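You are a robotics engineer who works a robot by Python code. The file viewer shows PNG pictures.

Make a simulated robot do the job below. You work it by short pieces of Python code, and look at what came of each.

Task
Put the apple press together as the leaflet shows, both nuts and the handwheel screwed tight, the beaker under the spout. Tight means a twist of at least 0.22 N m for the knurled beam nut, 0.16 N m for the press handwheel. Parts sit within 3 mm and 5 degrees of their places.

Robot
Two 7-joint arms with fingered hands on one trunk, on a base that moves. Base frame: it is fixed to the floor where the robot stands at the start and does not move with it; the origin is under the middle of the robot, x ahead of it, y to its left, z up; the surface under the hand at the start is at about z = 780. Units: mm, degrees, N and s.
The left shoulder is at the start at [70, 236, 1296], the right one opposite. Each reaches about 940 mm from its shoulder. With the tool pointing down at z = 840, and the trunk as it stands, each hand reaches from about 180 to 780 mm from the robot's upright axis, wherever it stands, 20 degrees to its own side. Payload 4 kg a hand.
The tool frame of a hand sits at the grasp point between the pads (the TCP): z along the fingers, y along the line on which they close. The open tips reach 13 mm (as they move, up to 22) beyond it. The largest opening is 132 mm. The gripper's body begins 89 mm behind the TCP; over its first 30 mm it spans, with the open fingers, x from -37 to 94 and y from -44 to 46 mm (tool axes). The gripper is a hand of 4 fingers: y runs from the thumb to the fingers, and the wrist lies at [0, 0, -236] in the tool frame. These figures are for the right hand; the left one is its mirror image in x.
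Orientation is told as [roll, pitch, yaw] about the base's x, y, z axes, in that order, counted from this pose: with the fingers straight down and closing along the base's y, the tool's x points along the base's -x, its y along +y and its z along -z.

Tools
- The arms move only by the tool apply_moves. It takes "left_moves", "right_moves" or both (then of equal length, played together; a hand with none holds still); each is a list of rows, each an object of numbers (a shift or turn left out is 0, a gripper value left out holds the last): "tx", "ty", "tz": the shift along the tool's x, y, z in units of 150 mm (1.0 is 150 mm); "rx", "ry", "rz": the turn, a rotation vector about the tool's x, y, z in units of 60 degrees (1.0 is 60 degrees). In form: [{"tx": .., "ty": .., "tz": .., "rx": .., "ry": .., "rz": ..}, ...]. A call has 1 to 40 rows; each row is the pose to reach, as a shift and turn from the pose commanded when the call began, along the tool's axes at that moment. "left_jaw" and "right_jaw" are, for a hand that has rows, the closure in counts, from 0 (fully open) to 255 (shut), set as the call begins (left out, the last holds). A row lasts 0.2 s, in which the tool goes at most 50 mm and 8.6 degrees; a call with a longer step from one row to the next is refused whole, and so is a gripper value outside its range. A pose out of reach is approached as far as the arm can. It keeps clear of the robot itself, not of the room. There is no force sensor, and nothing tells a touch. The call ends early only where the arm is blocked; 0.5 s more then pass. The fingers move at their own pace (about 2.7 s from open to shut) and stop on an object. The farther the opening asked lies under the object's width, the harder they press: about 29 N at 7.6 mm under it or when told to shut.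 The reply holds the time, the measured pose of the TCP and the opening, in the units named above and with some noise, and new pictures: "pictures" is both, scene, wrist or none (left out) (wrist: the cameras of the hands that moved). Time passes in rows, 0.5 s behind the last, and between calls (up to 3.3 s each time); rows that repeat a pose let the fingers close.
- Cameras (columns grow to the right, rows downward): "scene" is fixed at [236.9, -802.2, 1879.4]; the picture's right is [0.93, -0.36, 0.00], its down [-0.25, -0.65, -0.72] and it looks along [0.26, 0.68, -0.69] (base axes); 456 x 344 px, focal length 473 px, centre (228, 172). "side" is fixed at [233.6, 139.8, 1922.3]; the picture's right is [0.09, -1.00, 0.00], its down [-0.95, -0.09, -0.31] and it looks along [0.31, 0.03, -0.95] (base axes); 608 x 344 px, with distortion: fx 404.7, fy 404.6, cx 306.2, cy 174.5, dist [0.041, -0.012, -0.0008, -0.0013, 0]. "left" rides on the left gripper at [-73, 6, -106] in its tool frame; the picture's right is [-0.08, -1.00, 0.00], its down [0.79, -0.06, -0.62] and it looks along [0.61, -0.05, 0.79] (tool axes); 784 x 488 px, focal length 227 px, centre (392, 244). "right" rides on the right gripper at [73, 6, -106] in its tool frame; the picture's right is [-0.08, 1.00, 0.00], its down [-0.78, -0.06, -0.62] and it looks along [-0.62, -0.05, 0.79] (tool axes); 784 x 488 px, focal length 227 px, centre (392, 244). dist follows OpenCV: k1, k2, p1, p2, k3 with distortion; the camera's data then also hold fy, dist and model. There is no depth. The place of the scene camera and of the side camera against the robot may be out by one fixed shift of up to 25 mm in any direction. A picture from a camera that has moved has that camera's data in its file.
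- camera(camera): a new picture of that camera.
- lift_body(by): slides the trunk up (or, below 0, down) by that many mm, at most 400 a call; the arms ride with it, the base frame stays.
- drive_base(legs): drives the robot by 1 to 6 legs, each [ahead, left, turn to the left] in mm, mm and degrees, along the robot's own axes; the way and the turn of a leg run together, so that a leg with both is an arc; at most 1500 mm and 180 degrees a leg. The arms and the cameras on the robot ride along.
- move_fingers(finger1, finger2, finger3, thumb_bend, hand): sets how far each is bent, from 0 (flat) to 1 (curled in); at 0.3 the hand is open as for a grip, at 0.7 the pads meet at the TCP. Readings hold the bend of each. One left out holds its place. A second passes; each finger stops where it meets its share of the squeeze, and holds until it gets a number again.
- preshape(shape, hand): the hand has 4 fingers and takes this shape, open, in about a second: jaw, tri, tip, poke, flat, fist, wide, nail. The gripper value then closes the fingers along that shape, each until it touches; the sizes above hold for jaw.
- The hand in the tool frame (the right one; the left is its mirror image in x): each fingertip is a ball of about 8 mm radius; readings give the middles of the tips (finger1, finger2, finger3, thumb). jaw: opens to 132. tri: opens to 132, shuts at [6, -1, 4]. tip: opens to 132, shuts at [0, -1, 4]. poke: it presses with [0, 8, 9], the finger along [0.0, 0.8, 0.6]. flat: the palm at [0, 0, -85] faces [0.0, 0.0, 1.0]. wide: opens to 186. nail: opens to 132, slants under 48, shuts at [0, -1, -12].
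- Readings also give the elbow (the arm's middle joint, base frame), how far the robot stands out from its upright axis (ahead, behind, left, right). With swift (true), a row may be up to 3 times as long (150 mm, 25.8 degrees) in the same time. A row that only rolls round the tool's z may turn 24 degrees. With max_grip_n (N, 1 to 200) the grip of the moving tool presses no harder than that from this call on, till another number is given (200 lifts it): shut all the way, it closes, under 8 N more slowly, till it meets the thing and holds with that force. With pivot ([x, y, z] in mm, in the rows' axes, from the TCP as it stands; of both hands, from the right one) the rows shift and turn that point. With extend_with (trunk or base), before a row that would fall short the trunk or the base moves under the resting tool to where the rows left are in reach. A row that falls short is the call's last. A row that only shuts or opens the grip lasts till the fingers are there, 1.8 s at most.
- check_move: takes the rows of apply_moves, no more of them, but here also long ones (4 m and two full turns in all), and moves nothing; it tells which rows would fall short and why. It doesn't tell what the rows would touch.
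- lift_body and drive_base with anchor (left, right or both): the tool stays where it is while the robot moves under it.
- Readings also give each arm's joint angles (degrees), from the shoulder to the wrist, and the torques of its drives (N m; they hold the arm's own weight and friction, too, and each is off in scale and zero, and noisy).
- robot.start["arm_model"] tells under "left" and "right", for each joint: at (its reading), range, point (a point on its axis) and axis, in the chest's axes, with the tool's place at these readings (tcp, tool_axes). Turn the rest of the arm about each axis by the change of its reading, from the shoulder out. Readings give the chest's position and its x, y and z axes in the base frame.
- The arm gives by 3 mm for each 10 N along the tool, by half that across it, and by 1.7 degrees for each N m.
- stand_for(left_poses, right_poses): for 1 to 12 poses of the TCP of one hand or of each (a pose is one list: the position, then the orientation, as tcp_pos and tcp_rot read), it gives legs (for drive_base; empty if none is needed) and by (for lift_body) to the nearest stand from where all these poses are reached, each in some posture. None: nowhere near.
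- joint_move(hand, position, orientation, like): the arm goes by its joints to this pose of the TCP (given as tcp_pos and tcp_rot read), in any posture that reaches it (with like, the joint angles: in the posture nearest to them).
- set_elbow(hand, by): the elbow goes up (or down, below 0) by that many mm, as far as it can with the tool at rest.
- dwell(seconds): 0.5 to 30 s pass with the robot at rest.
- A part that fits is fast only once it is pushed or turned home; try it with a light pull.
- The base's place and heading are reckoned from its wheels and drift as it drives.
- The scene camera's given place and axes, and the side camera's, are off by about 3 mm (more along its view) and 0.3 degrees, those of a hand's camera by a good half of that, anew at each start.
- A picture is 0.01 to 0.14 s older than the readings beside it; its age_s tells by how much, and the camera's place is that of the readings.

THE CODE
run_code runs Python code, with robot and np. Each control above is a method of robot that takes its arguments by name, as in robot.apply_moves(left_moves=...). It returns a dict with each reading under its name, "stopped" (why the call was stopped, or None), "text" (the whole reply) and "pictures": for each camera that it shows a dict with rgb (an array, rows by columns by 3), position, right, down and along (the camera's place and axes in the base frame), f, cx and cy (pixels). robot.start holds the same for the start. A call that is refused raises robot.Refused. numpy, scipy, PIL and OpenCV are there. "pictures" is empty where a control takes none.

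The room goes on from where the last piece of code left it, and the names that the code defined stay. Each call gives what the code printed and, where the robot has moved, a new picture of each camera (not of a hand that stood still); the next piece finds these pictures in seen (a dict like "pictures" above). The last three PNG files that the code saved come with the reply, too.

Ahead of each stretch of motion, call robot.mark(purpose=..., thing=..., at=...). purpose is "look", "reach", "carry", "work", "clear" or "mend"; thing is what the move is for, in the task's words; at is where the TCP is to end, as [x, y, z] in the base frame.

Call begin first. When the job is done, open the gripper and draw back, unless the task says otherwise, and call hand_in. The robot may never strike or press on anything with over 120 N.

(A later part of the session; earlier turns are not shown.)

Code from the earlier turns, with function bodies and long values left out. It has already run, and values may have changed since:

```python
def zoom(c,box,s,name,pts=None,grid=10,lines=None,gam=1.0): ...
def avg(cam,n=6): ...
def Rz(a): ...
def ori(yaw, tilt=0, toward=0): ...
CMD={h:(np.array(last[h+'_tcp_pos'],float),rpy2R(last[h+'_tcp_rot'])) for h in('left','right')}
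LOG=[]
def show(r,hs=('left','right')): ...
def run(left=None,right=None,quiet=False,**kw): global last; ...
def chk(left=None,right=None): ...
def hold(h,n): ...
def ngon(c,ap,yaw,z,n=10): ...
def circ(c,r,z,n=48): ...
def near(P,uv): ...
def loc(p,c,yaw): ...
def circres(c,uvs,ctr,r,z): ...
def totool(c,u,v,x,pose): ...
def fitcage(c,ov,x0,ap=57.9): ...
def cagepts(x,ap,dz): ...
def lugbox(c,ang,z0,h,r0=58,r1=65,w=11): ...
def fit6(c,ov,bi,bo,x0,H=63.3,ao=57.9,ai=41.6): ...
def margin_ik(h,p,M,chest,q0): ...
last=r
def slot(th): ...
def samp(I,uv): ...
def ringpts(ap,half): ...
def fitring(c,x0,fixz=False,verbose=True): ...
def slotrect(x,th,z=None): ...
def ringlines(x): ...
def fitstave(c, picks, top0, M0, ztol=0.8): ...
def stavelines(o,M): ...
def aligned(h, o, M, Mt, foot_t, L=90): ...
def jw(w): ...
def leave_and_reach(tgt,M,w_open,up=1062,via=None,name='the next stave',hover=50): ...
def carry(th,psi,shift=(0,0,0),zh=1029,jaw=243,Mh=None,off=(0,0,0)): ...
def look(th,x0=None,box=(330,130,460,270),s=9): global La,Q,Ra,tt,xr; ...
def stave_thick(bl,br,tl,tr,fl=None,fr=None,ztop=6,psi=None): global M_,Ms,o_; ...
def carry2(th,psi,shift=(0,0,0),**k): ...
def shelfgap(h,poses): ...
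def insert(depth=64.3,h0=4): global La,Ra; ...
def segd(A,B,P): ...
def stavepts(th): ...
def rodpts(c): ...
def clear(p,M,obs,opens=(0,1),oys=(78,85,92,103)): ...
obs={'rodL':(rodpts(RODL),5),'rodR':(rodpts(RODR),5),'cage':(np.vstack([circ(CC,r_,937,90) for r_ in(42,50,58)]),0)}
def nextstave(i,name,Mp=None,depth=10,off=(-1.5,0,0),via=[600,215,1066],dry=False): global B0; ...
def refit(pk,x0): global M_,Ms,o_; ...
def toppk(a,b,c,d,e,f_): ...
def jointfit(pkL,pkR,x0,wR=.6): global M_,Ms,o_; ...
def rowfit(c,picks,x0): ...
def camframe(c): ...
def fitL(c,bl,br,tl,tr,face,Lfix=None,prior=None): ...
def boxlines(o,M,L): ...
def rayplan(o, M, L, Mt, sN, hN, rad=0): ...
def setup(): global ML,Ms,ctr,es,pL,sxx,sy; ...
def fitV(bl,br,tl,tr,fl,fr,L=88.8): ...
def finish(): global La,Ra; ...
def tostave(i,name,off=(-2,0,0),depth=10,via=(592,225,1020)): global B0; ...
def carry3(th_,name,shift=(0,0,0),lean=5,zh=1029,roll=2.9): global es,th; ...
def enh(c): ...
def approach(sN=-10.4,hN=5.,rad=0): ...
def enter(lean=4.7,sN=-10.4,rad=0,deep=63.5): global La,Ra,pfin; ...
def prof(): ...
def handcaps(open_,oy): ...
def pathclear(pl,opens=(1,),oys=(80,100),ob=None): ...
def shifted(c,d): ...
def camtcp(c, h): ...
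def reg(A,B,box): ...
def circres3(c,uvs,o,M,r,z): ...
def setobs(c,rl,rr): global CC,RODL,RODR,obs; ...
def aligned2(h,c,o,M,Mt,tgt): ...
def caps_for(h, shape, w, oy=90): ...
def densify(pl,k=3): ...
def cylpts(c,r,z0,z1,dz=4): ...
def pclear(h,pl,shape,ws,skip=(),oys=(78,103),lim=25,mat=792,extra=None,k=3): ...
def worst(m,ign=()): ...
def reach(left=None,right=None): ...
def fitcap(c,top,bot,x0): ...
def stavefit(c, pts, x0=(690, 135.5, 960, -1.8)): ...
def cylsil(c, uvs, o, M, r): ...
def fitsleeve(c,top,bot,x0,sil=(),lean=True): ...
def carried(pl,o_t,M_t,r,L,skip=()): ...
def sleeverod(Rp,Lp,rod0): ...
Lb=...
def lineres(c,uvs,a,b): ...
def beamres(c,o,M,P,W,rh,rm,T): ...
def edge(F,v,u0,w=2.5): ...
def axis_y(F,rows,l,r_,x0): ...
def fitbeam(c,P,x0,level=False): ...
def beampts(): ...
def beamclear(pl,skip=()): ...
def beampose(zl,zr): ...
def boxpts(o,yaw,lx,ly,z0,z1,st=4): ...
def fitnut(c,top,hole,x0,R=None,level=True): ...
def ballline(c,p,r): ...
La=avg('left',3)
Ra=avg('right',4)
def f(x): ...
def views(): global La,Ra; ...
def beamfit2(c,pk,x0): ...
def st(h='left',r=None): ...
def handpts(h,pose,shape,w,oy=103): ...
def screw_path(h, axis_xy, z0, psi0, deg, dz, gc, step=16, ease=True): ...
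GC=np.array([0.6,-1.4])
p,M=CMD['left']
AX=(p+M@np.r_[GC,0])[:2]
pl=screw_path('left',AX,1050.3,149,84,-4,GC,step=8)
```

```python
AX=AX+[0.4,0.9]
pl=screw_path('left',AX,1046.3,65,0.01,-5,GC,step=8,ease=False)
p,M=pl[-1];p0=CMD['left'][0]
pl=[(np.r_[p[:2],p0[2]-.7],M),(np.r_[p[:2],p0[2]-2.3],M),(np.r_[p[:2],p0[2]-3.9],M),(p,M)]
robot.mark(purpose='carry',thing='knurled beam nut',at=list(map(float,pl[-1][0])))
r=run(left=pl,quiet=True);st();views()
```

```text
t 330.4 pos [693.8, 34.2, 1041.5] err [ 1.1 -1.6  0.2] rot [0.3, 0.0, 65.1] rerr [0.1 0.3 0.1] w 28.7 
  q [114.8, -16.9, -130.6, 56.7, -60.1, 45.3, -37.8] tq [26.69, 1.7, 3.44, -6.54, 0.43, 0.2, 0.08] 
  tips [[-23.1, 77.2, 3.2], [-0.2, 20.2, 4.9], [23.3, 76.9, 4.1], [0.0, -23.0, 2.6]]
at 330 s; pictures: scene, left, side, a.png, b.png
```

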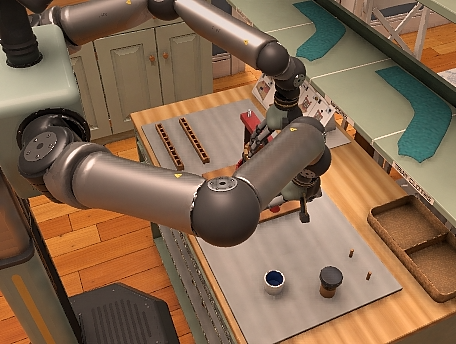

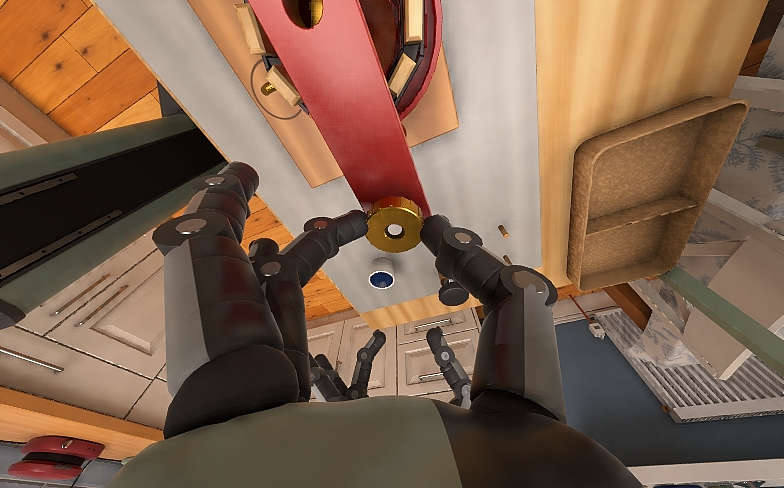

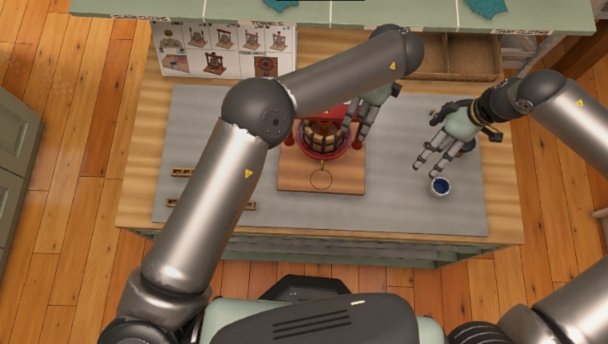

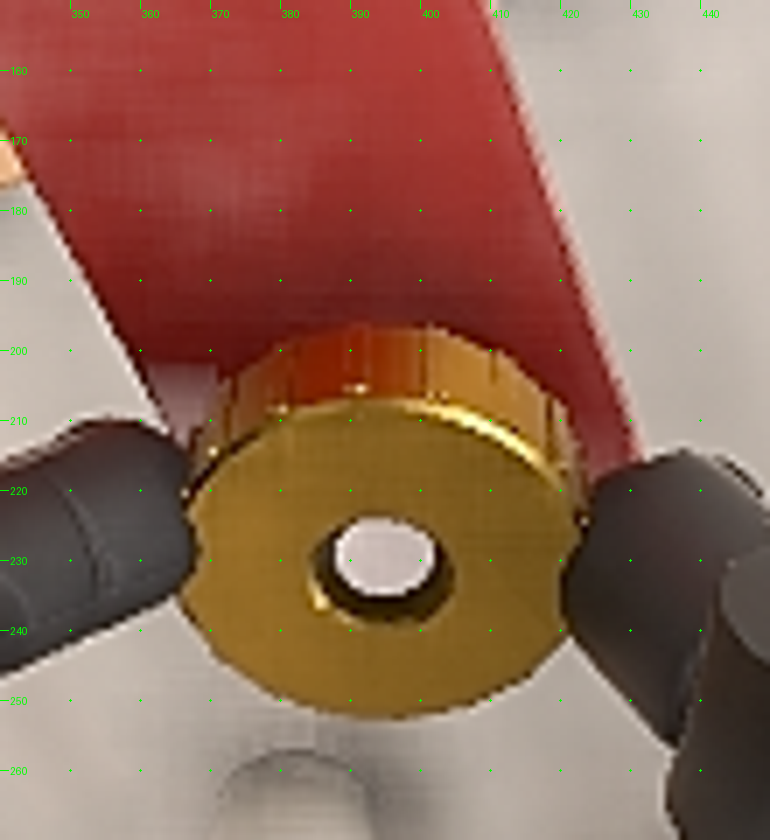

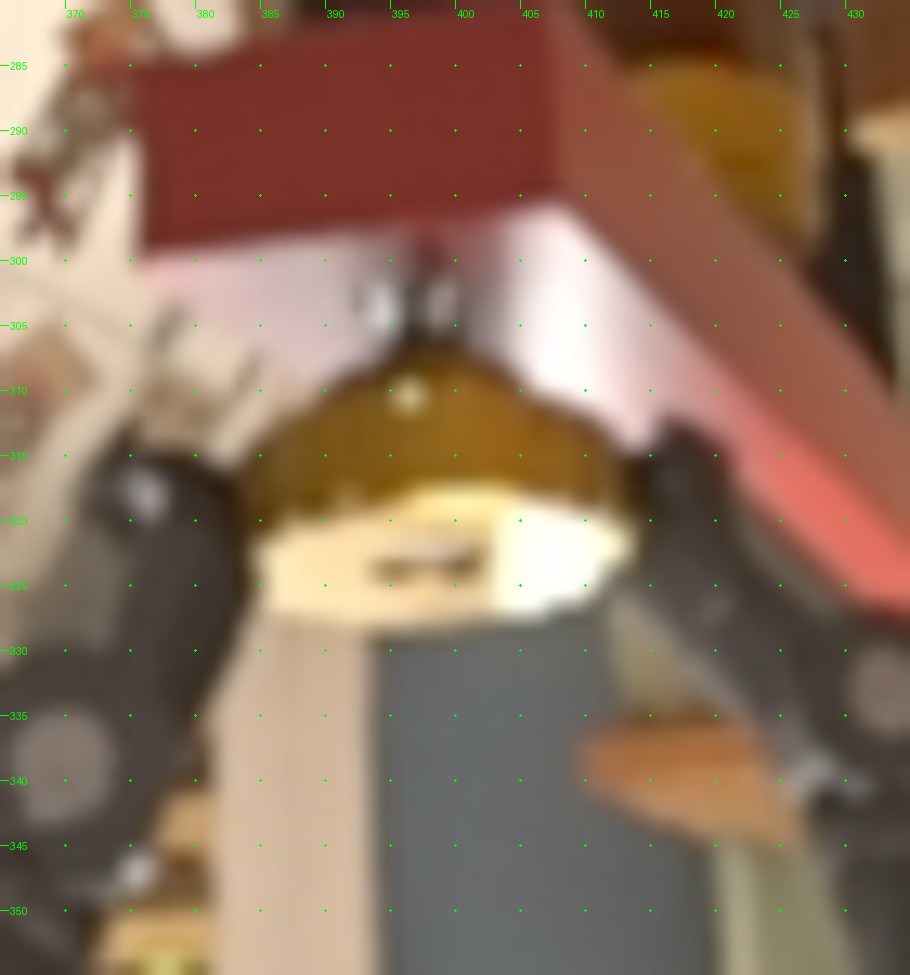

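```python
pl=screw_path('left',AX,1041.3,65,24,-4.5,GC,step=6)
robot.mark(purpose='work',thing='knurled beam nut',at=list(map(float,pl[-1][0])))
r=run(left=pl,quiet=True);st();views()
```

```text
t 331.7 pos [693.5, 36.3, 1039.0] err [0.3 0.2 2.2] rot [0.3, -0.2, 41.0] rerr [0.4 0.  0. ] w 29.1 
  q [114.3, -17.1, -131.0, 56.6, -59.8, 44.8, -61.7] tq [24.71, 0.64, 2.72, -5.24, 0.43, 0.26, 0.13] 
  tips [[-23.1, 77.2, 3.2], [-0.2, 20.2, 4.9], [23.3, 76.9, 4.1], [0.0, -23.0, 2.6]]
at 332 s; pictures: scene, left, side, a.png, b.png
```

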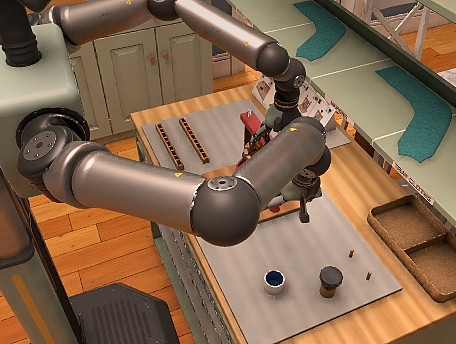

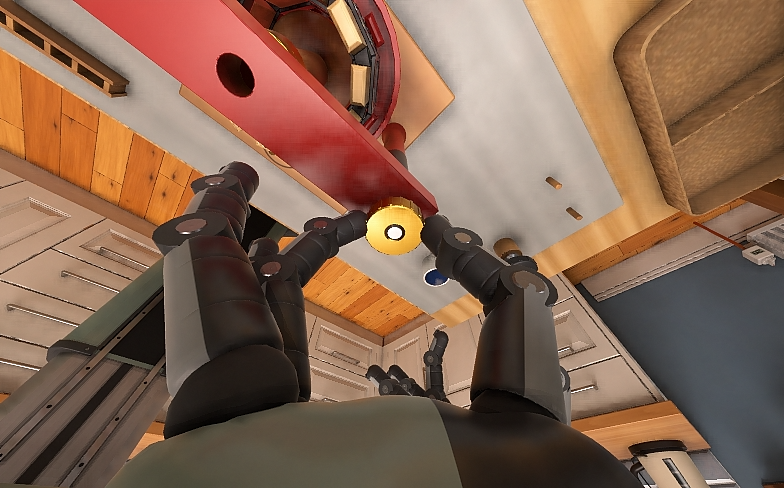

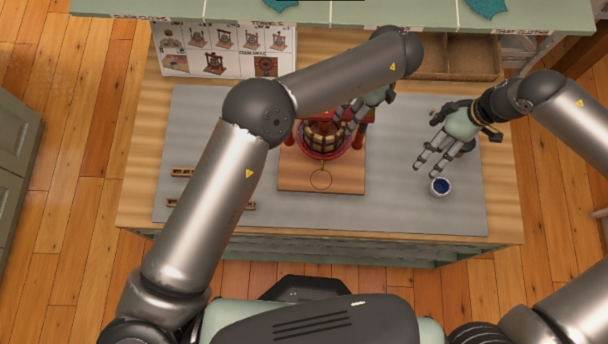

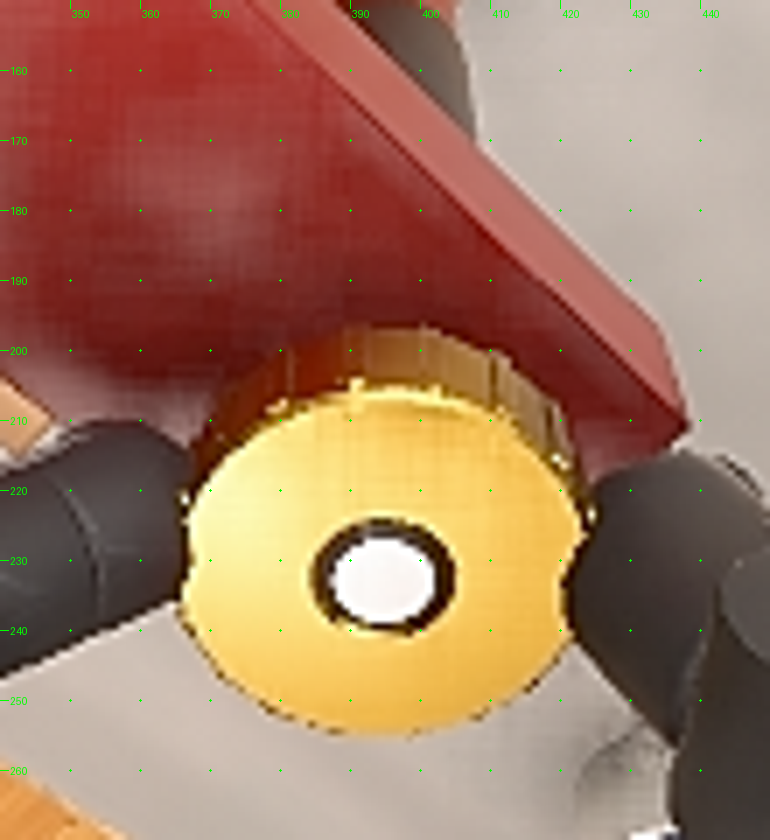

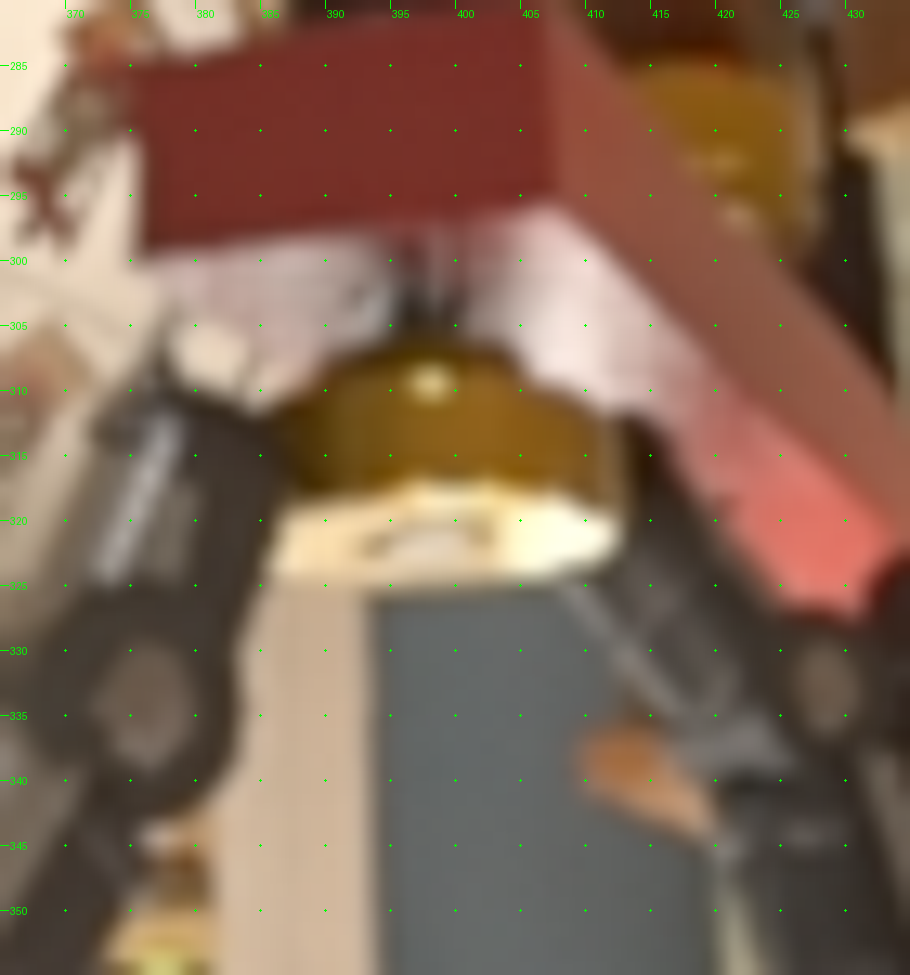

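```python
Ra0=Ra;La0=La
pl=screw_path('left',AX,1037.4,41,100,0,GC,step=8)
print(reach(left=pl))
robot.mark(purpose='work',thing='knurled beam nut',at=list(map(float,pl[-1][0])))
r=run(left=pl,quiet=True);st();views()
```

```text
True
t 335.1 pos [694.9, 34.4, 1038.8] err [-0.3 -0.5  1.4] rot [0.0, 0.2, -59.2] rerr [ 0.2  0.1 -0.2] w 29.6 
  q [117.6, -18.3, -137.7, 59.8, -48.7, 49.3, -153.7] tq [25.88, 4.34, -0.43, -8.07, -0.29, -0.54, 0.08] 
  tips [[-23.1, 77.2, 3.2], [-0.2, 20.2, 4.9], [23.3, 76.9, 4.1], [0.0, -23.0, 2.6]]
at 335 s; pictures: scene, left, side, a.png, b.png
```

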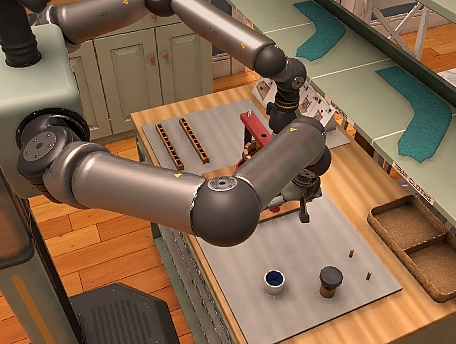

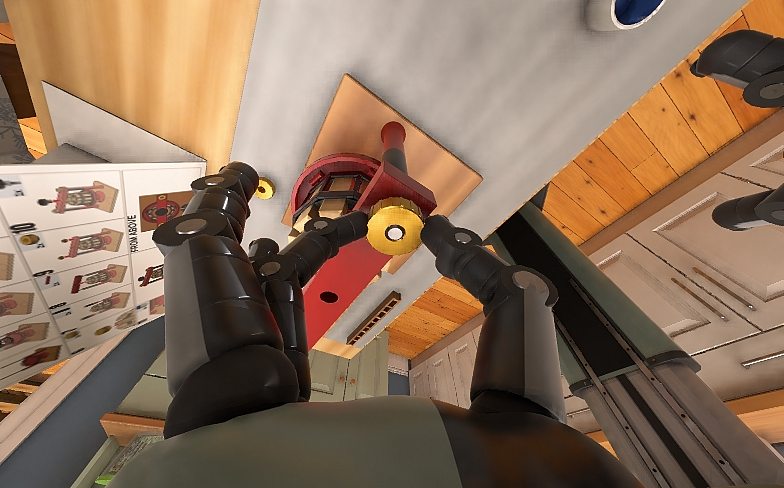

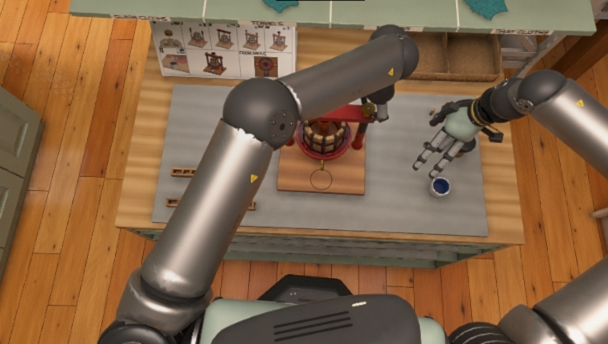

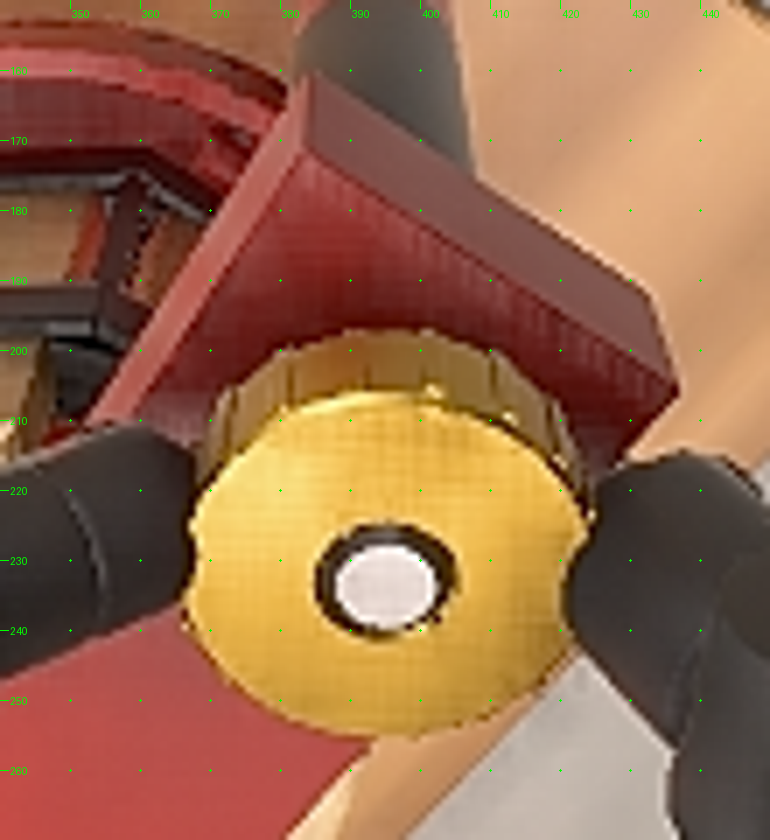

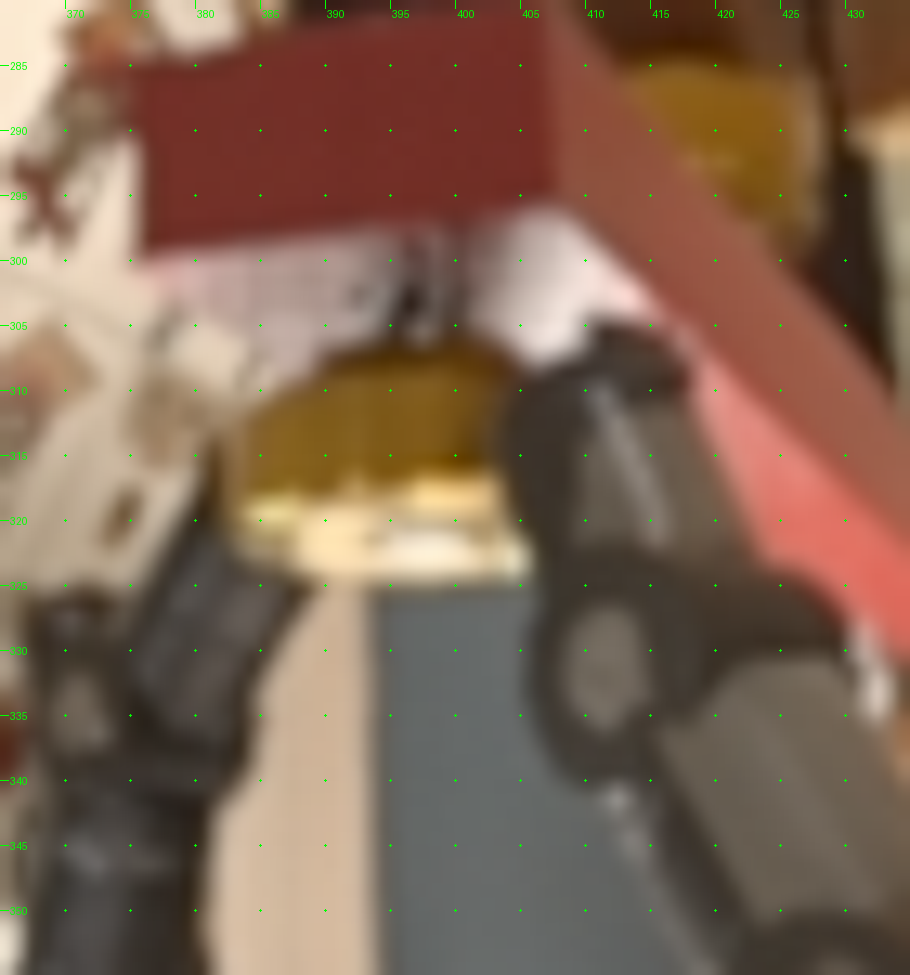

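```python
def psi_of(h):
    M=CMD[h][1];return np.degrees(np.arctan2(-M[0,1],M[1,1]))
def roll(h,items,quiet=True,test=False,**kw):
    # items: list of (position, clockwise degrees from the pose now commanded)
    global last
    p0,M0=CMD[h];rows=[]
    for p,a in items:
        t=M0.T@(np.asarray(p)-p0)/150;t[np.abs(t)<1e-9]=0
        rows.append(dict(tx=float(t[0]),ty=float(t[1]),tz=float(t[2]),rx=0.,ry=0.,rz=float(a/60)))
    if test: return robot.check_move(**{h+'_moves':rows})['text']
    r=robot.apply_moves(**{h+'_moves':rows},**kw);last=r;LOG.append(r)
    CMD[h]=(np.array(items[-1][0],float),M0@Rz(items[-1][1]))
    if r['stopped']: print('STOPPED',r['stopped'],r['text'][:500])
    return r
def prof(deg,step):
    n=int(np.ceil(abs(deg)/step))+1;w=np.ones(n);w[0]=w[-1]=.5
    return deg*np.cumsum(w)/w.sum()
def on_axis(h,ax,z,a,gc):
    M=CMD[h][1]@Rz(a);return np.array([ax[0],ax[1],z])-M@np.array([gc[0],gc[1],0])
def back_items(h,ax,z,deg,gc):
    p=on_axis(h,ax,z,-deg,gc);p0=CMD[h][0].copy();p0[2]=z
    A=prof(-(deg-6),23.5)
    return [(p0,0)]+[(p0,a) for a in A]+[(p,-deg)]
print(psi_of('left'))
it=back_items('left',AX,1039.3,336,GC);print(len(it),roll('left',it,test=True)[:300])
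pl=screw_path('left',AX,1039.3,-59,-336,0,GC)
print(pclear('left',pl,'tip',[44],oys=(78,90,103),lim=30,extra=handpts('right',CMD['right'],'tip',44)))
```

```text
-59.00000000000001
18 every row is in reach
left fingertips at the last pose, as now bent (base frame): [[775.0, 21.0, 1036.0], [716.0, 37.0, 1034.0], [769.0, 66.0, 1035.0], [671.0, 31.0, 1036.0]]
{'rodR': (14.9, 'th_0', 7.3), 'beam': (10.6, 'f2_0', 1.0)}
at 335 s; pictures: scene, side
```

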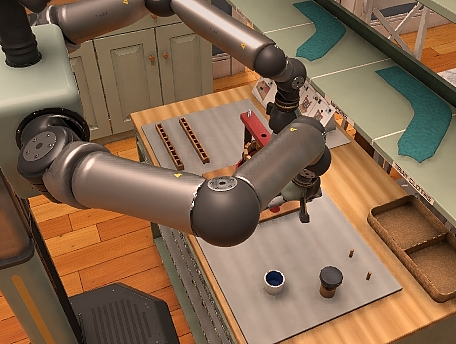

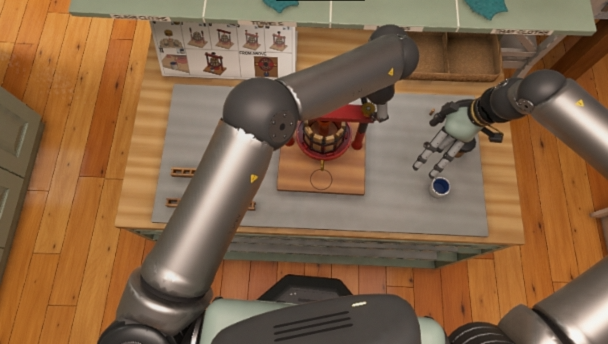

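```python
def back_items(h,ax,z,deg,gc):
    p=on_axis(h,ax,z,-deg,gc);pc=CMD[h][0].copy();p0=pc.copy();p0[2]=z
    n=int(np.ceil((deg-14)/23.8));A=-7-np.arange(1,n+1)*(deg-14)/n
    return [(pc,0),(p0,-7)]+[(p0,a) for a in A]+[(p,-deg)]
it=back_items('left',AX,1039.3,336,GC)
robot.mark(purpose='work',thing='knurled beam nut',at=list(map(float,it[-1][0])))
r=roll('left',it,left_jaw=jw(44));st();views()
```

```text
t 340.1 pos [695.0, 34.5, 1040.3] err [-0.2  0.3  1. ] rot [-0.2, 0.2, -82.9] rerr [0.2 0.2 0.1] w 45.3 
  q [107.4, -16.9, -118.2, 46.2, -77.2, 34.8, 160.0] tq [29.38, 1.13, 2.7, -5.29, 0.3, -0.11, 0.1] 
  tips [[-23.1, 102.7, -12.0], [0.8, 29.1, 4.0], [23.6, 100.7, -10.6], [-0.1, -32.2, 3.0]]
at 340 s; pictures: scene, left, side, a.png, b.png
```

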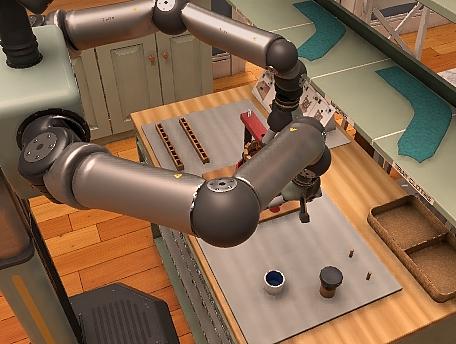

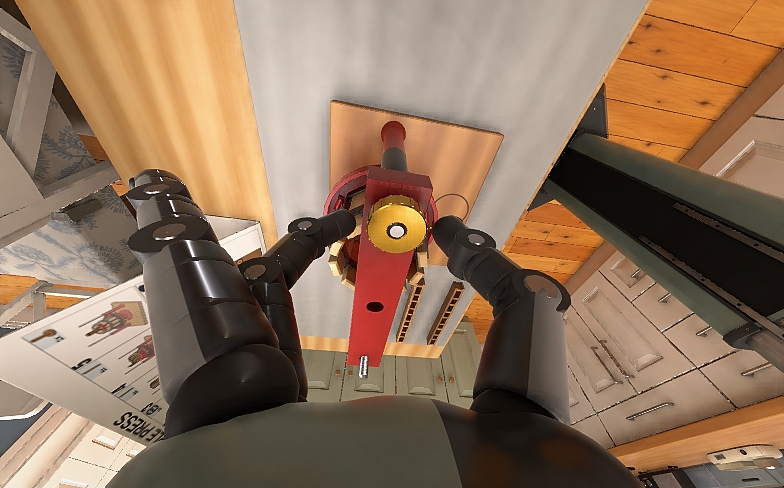

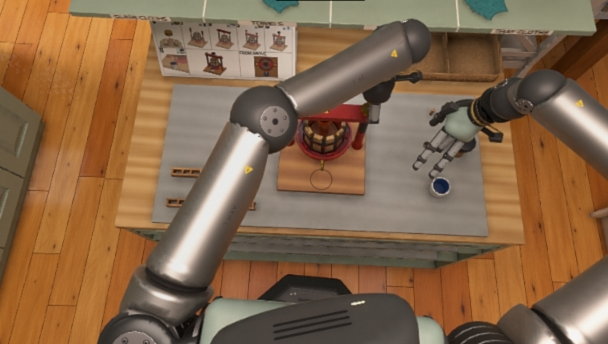

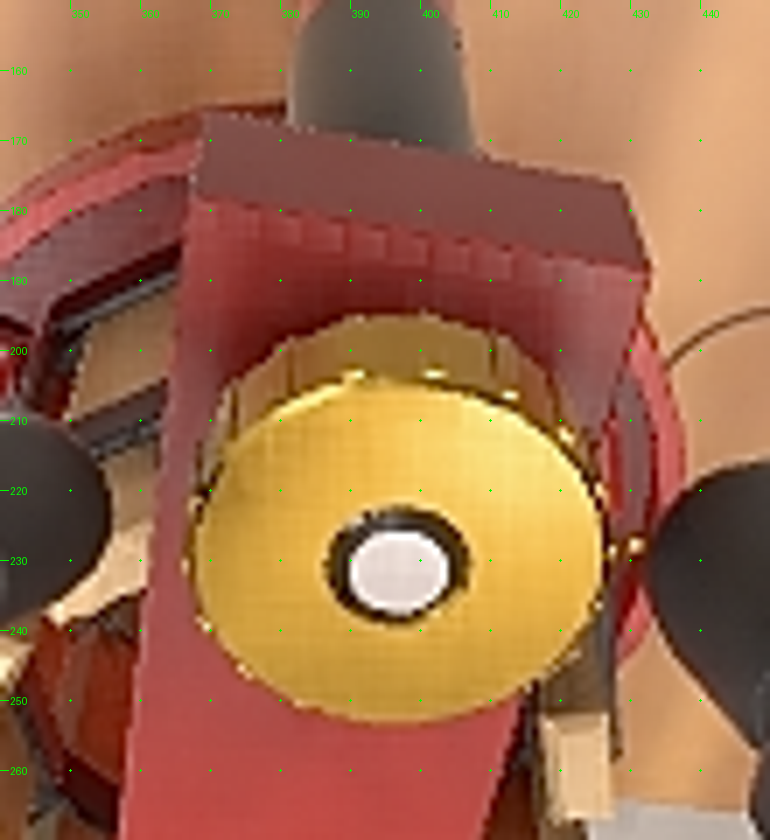

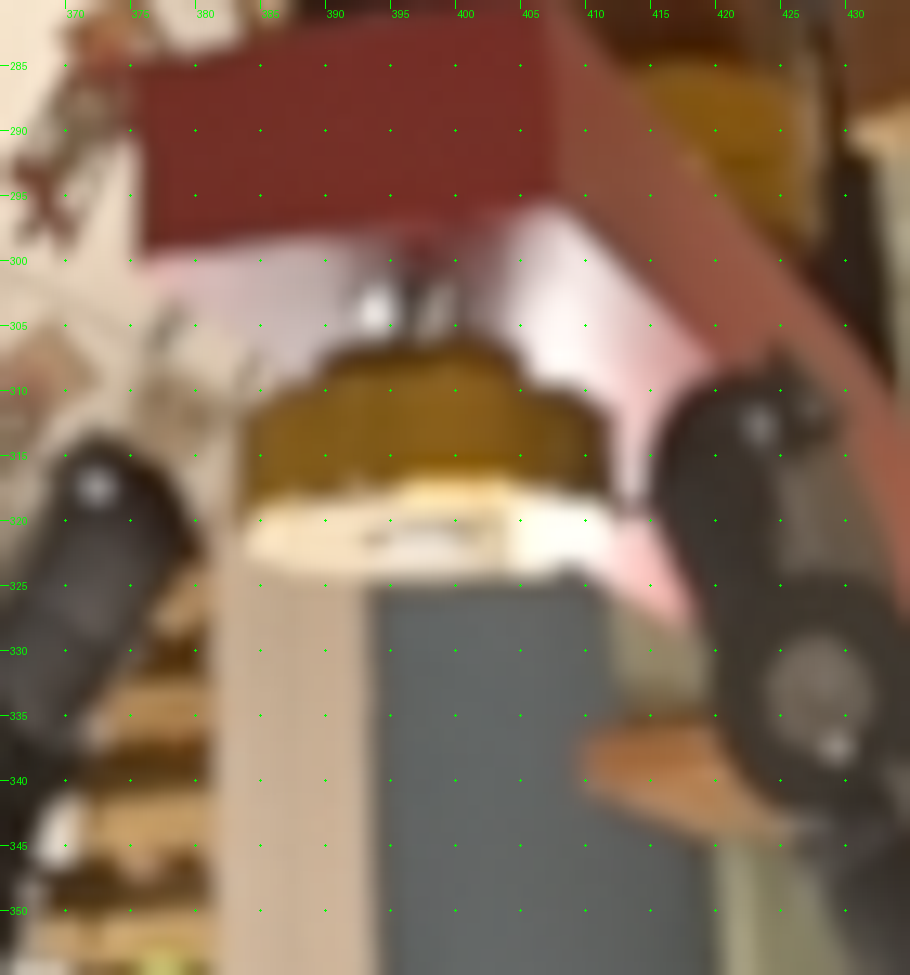

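```python
AX=np.array([693.1,34.7]);GC=np.array([0.6,-1.9])
def fwd_items(h,ax,z,deg,dz,gc,step=16):
    return [(CMD[h][0].copy(),0)]+[(on_axis(h,ax,z+dz*a/deg,a,gc),a) for a in prof(deg,step)]
robot.mark(purpose='work',thing='knurled beam nut',at=[float(AX[0]),float(AX[1]),1036.3])
r=roll('left',[(on_axis('left',AX,1037.8,0,GC),0)])
it=fwd_items('left',AX,1037.8,340,-1.6,GC)
print(roll('left',it,test=True)[:200])
try:
    r=roll('left',it,left_jaw=jw(26),max_grip_n=15)
except robot.Refused as e:
    print('refused',e);r=roll('left',it,left_jaw=jw(26),max_grip_n=15,swift=True)
st();views()
```

```text
every row is in reach
left fingertips at the last pose, as now bent (base frame): [[797.0, 61.0, 1048.0], [721.0, 48.0, 1031.0], [775.0, 101.0, 1047.0], [667.0, 20.0, 1033.0]]
t 346.7 pos [695.5, 35.1, 1035.9] err [ 0.4  0.1 -0.3] rot [-0.1, -0.1, -63.3] rerr [-0.1  0.  -0.3] w 29.7 
  q [116.9, -17.6, -136.1, 60.0, -50.7, 47.8, -159.1] tq [26.51, 3.49, 0.82, -6.91, -0.78, -0.26, 0.12] 
  tips [[-22.8, 83.6, 1.8], [0.4, 20.5, 4.1], [23.5, 87.4, 0.1], [-0.7, -23.2, 2.6]]
at 347 s; pictures: scene, left, side, a.png, b.png
```

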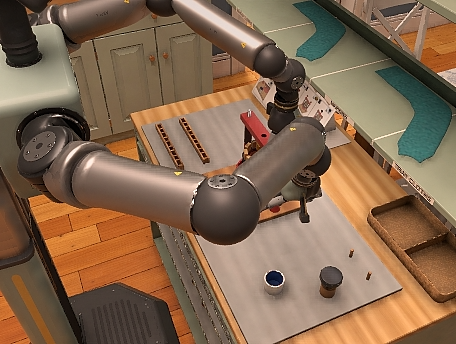

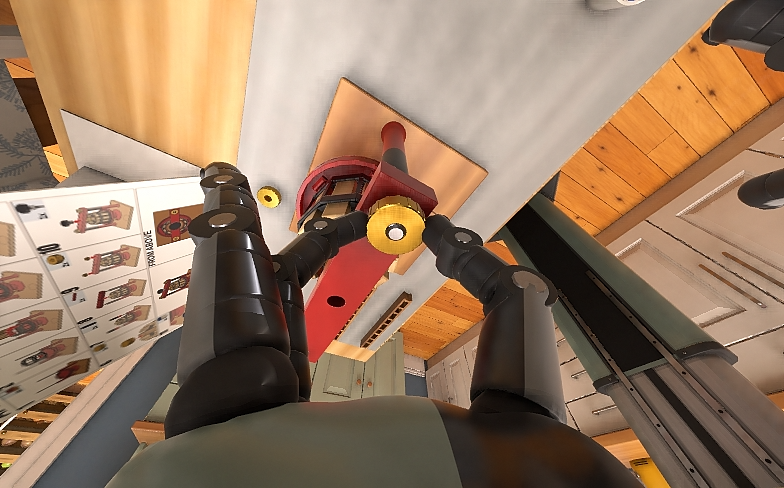

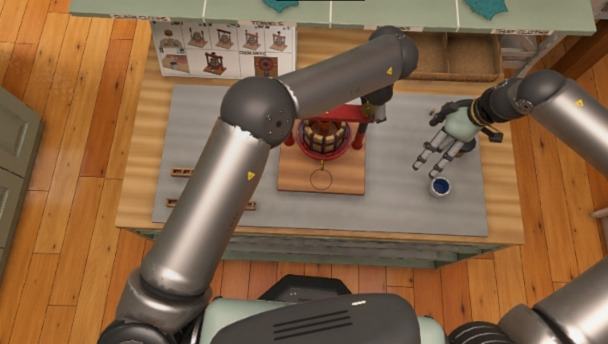

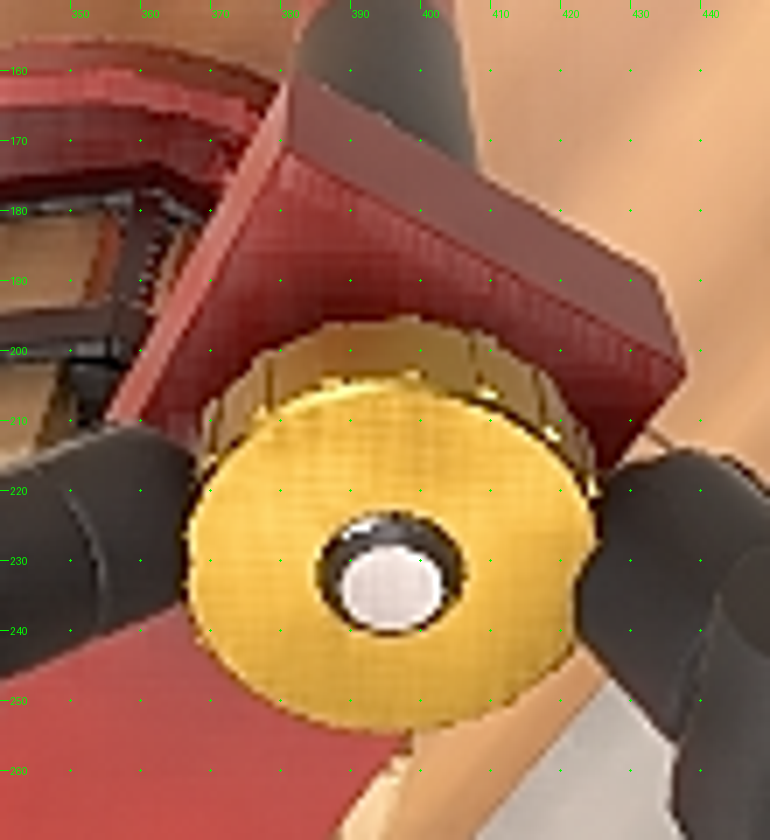

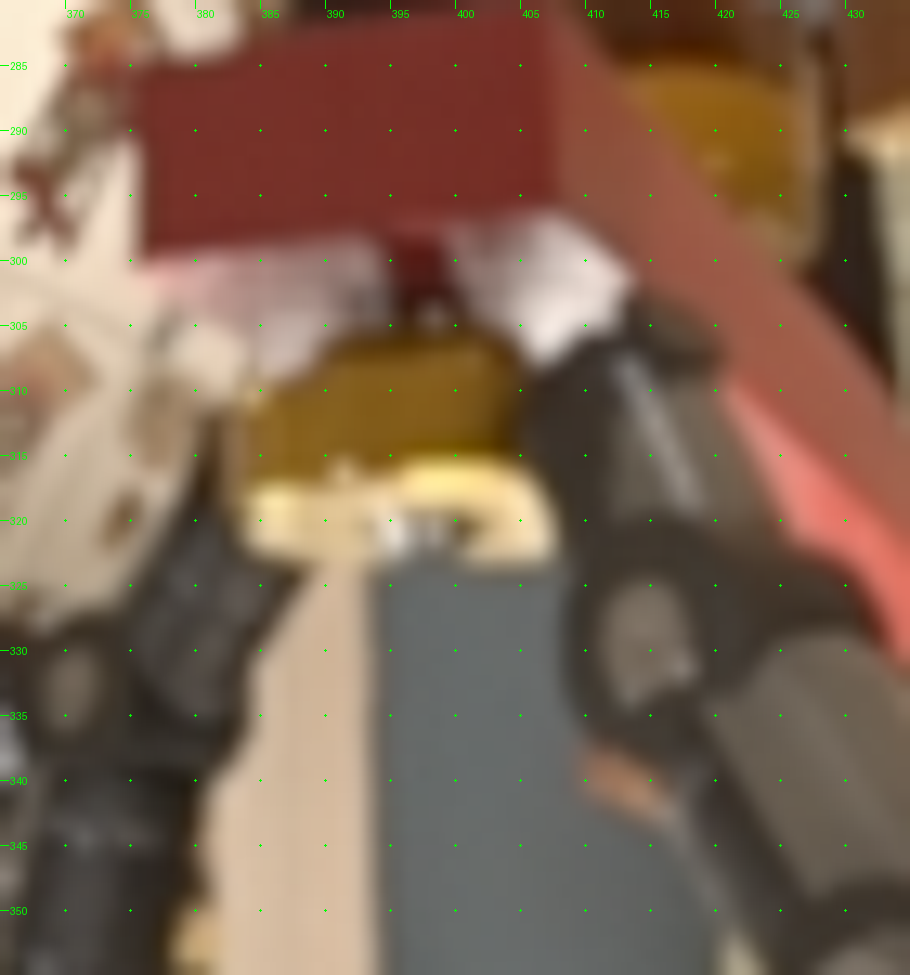

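```python
def stroke(h,ax,z,back,deg,dz,gc,wo=44,wc=26,grip=15,step=16):
    if back:
        it=back_items(h,ax,z,back,gc);t=roll(h,it,test=True)
        if not t.startswith('every'): print(t[:500]);return
        r=roll(h,it,**{h+'_jaw':jw(wo)})
        if r['stopped']: return
        st(h);globals()['Lb']=avg(h,2)
    it=fwd_items(h,ax,z,deg,dz,gc,step);t=roll(h,it,test=True)
    if not t.startswith('every'): print(t[:500]);return
    r=roll(h,it,max_grip_n=grip,**{h+'_jaw':jw(wc)});st(h)
La1=La;Ra1=Ra
robot.mark(purpose='work',thing='knurled beam nut',at=[float(AX[0]),float(AX[1]),1034.1])
stroke('left',AX,1035.9,340,340,-1.8,GC)
views();zoom(Lb,(340,150,450,270),7,'c.png',grid=10,gam=.8)
```

```text
t 351.4 pos [695.9, 32.9, 1035.1] err [ 0.8 -1.4 -0.8] rot [-0.2, 0.1, -83.0] rerr [0.1 0.2 0. ] w 44.7 
  q [105.9, -16.8, -116.7, 45.4, -78.2, 32.6, 159.0] tq [28.8, 1.31, 3.54, -5.59, 0.16, -0.06, 0.1] 
  tips [[-22.9, 97.6, -6.6], [-0.2, 30.4, 5.4], [22.3, 98.7, -8.5], [0.4, -32.0, 3.7]]
t 357.5 pos [695.1, 34.1, 1033.2] err [ 0.  -0.9 -0.9] rot [0.1, 0.3, -63.2] rerr [ 0.3  0.  -0.2] w 29.1 
  q [117.4, -18.2, -137.7, 60.3, -48.5, 48.7, -157.6] tq [28.06, 4.65, -0.25, -8.57, -0.36, -0.87, 0.14] 
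  tips [[-23.5, 86.3, -0.7], [-0.1, 21.6, 5.2], [23.0, 87.8, 0.7], [0.9, -25.0, 3.1]]
at 358 s; pictures: scene, side, a.png, b.png, c.png
```

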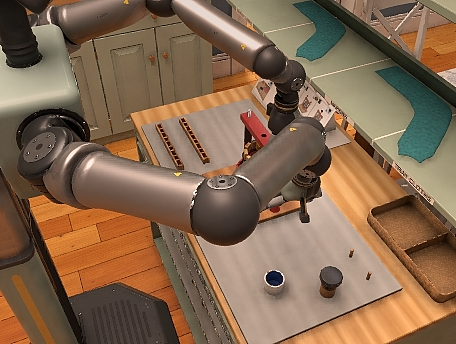

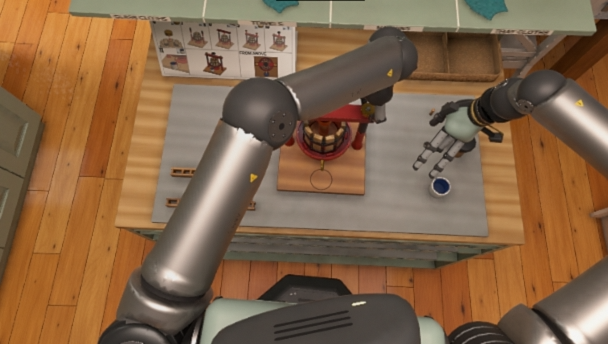

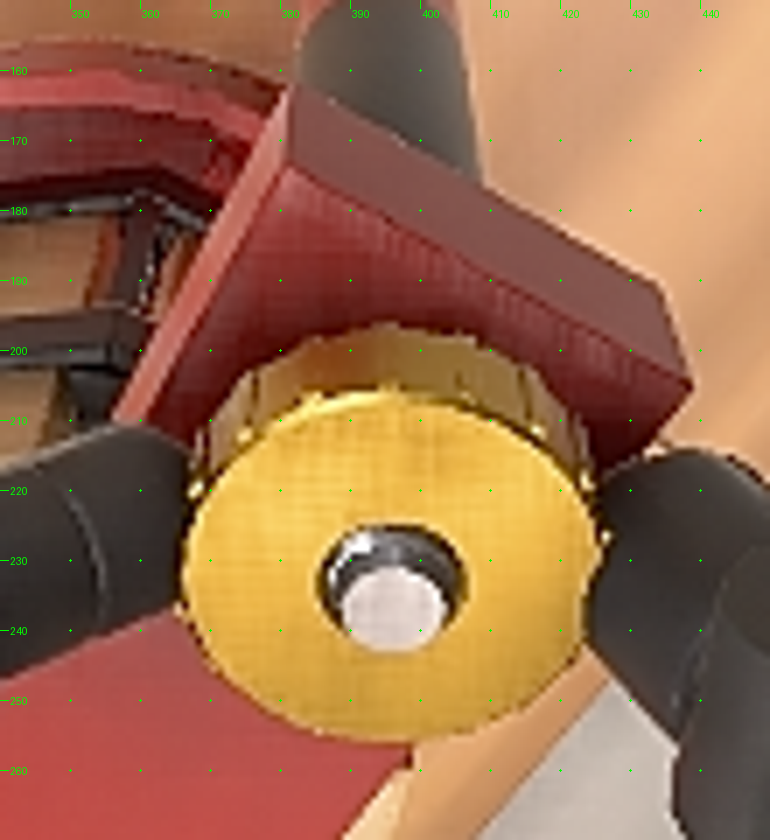

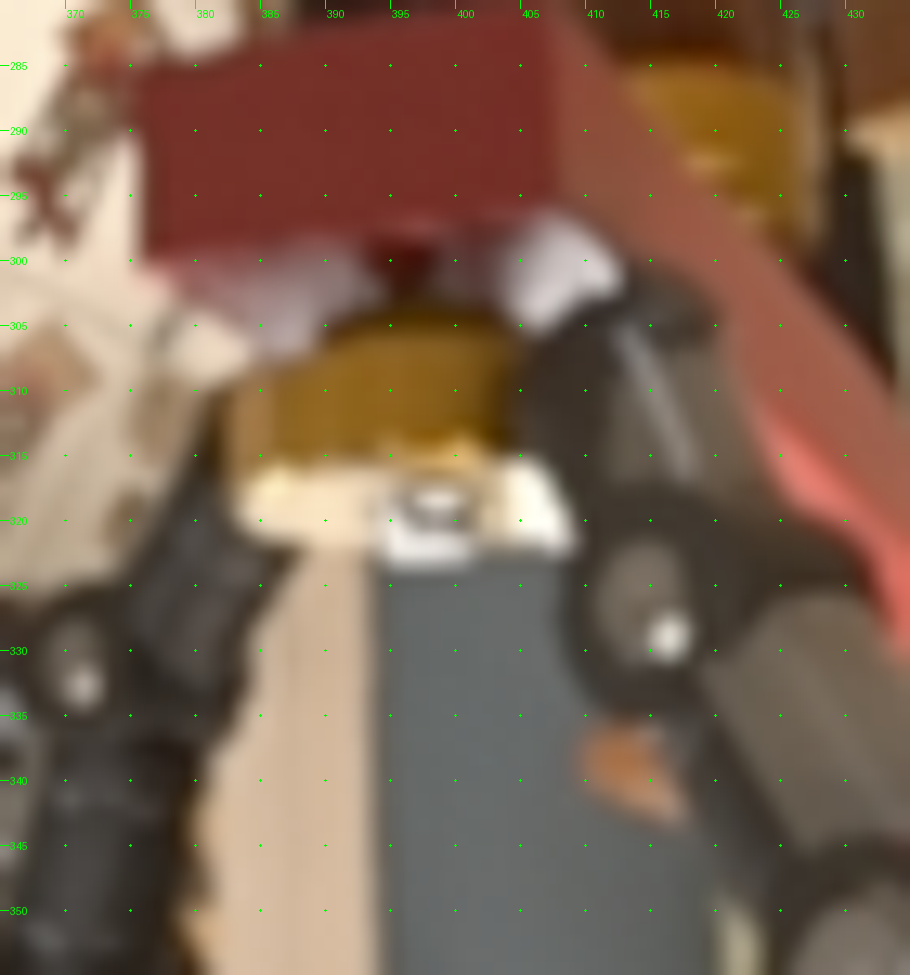

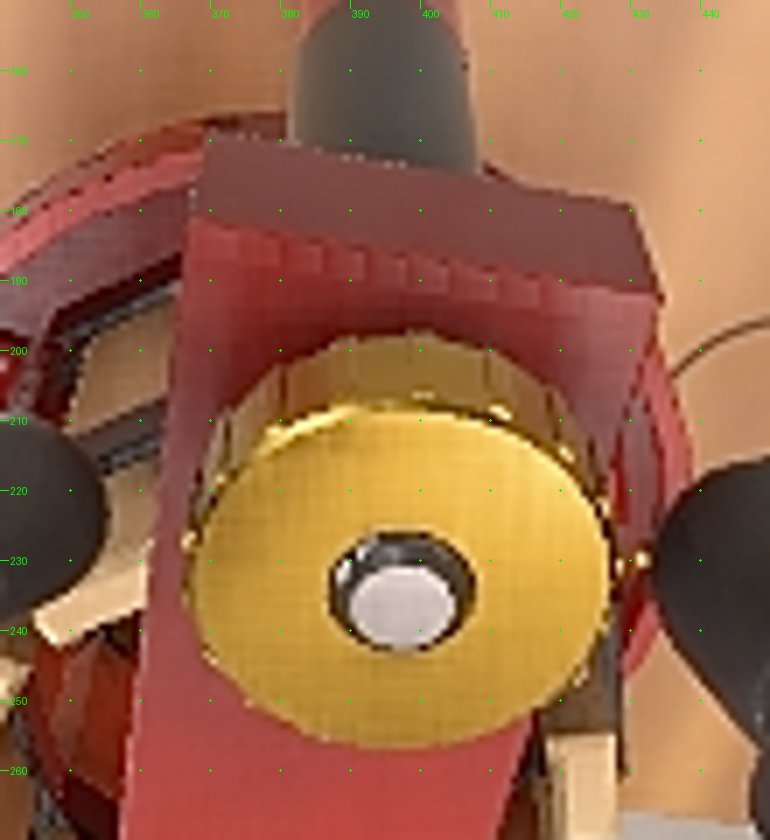

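```python
GC=np.array([0.6,-0.8])
La1=La;Ra1=Ra
robot.mark(purpose='work',thing='knurled beam nut',at=[float(AX[0]),float(AX[1]),1033.7])
stroke('left',AX,1035.1,340,340,-1.4,GC,grip=10)
views();zoom(Lb,(340,150,450,270),7,'c.png',grid=10,gam=.8)
```

```text
t 362.4 pos [693.8, 35.1, 1034.3] err [-0.2  0.9 -0.8] rot [-0.1, 0.0, -82.8] rerr [-0.   0.1  0.2] w 44.9 
  q [106.8, -16.0, -117.3, 47.6, -76.7, 33.2, 160.8] tq [27.09, 0.51, 3.28, -5.55, 0.39, -0.05, 0.11] 
  tips [[-23.3, 101.3, -10.5], [0.7, 29.7, 4.9], [22.5, 102.4, -11.9], [-0.8, -32.2, 3.7]]
t 368.4 pos [693.5, 34.3, 1034.7] err [-0.6 -0.2  1. ] rot [-0.1, 0.5, -63.2] rerr [ 0.4  0.3 -0.2] w 30.0 
  q [116.4, -18.1, -136.3, 59.3, -51.4, 47.9, -159.5] tq [28.43, 2.94, 1.83, -7.26, -0.3, 0.0, 0.15] 
  tips [[-22.9, 78.6, 3.6], [-0.3, 21.5, 4.9], [23.0, 79.1, 3.9], [-0.4, -24.7, 2.9]]
at 368 s; pictures: scene, side, a.png, b.png, c.png
```

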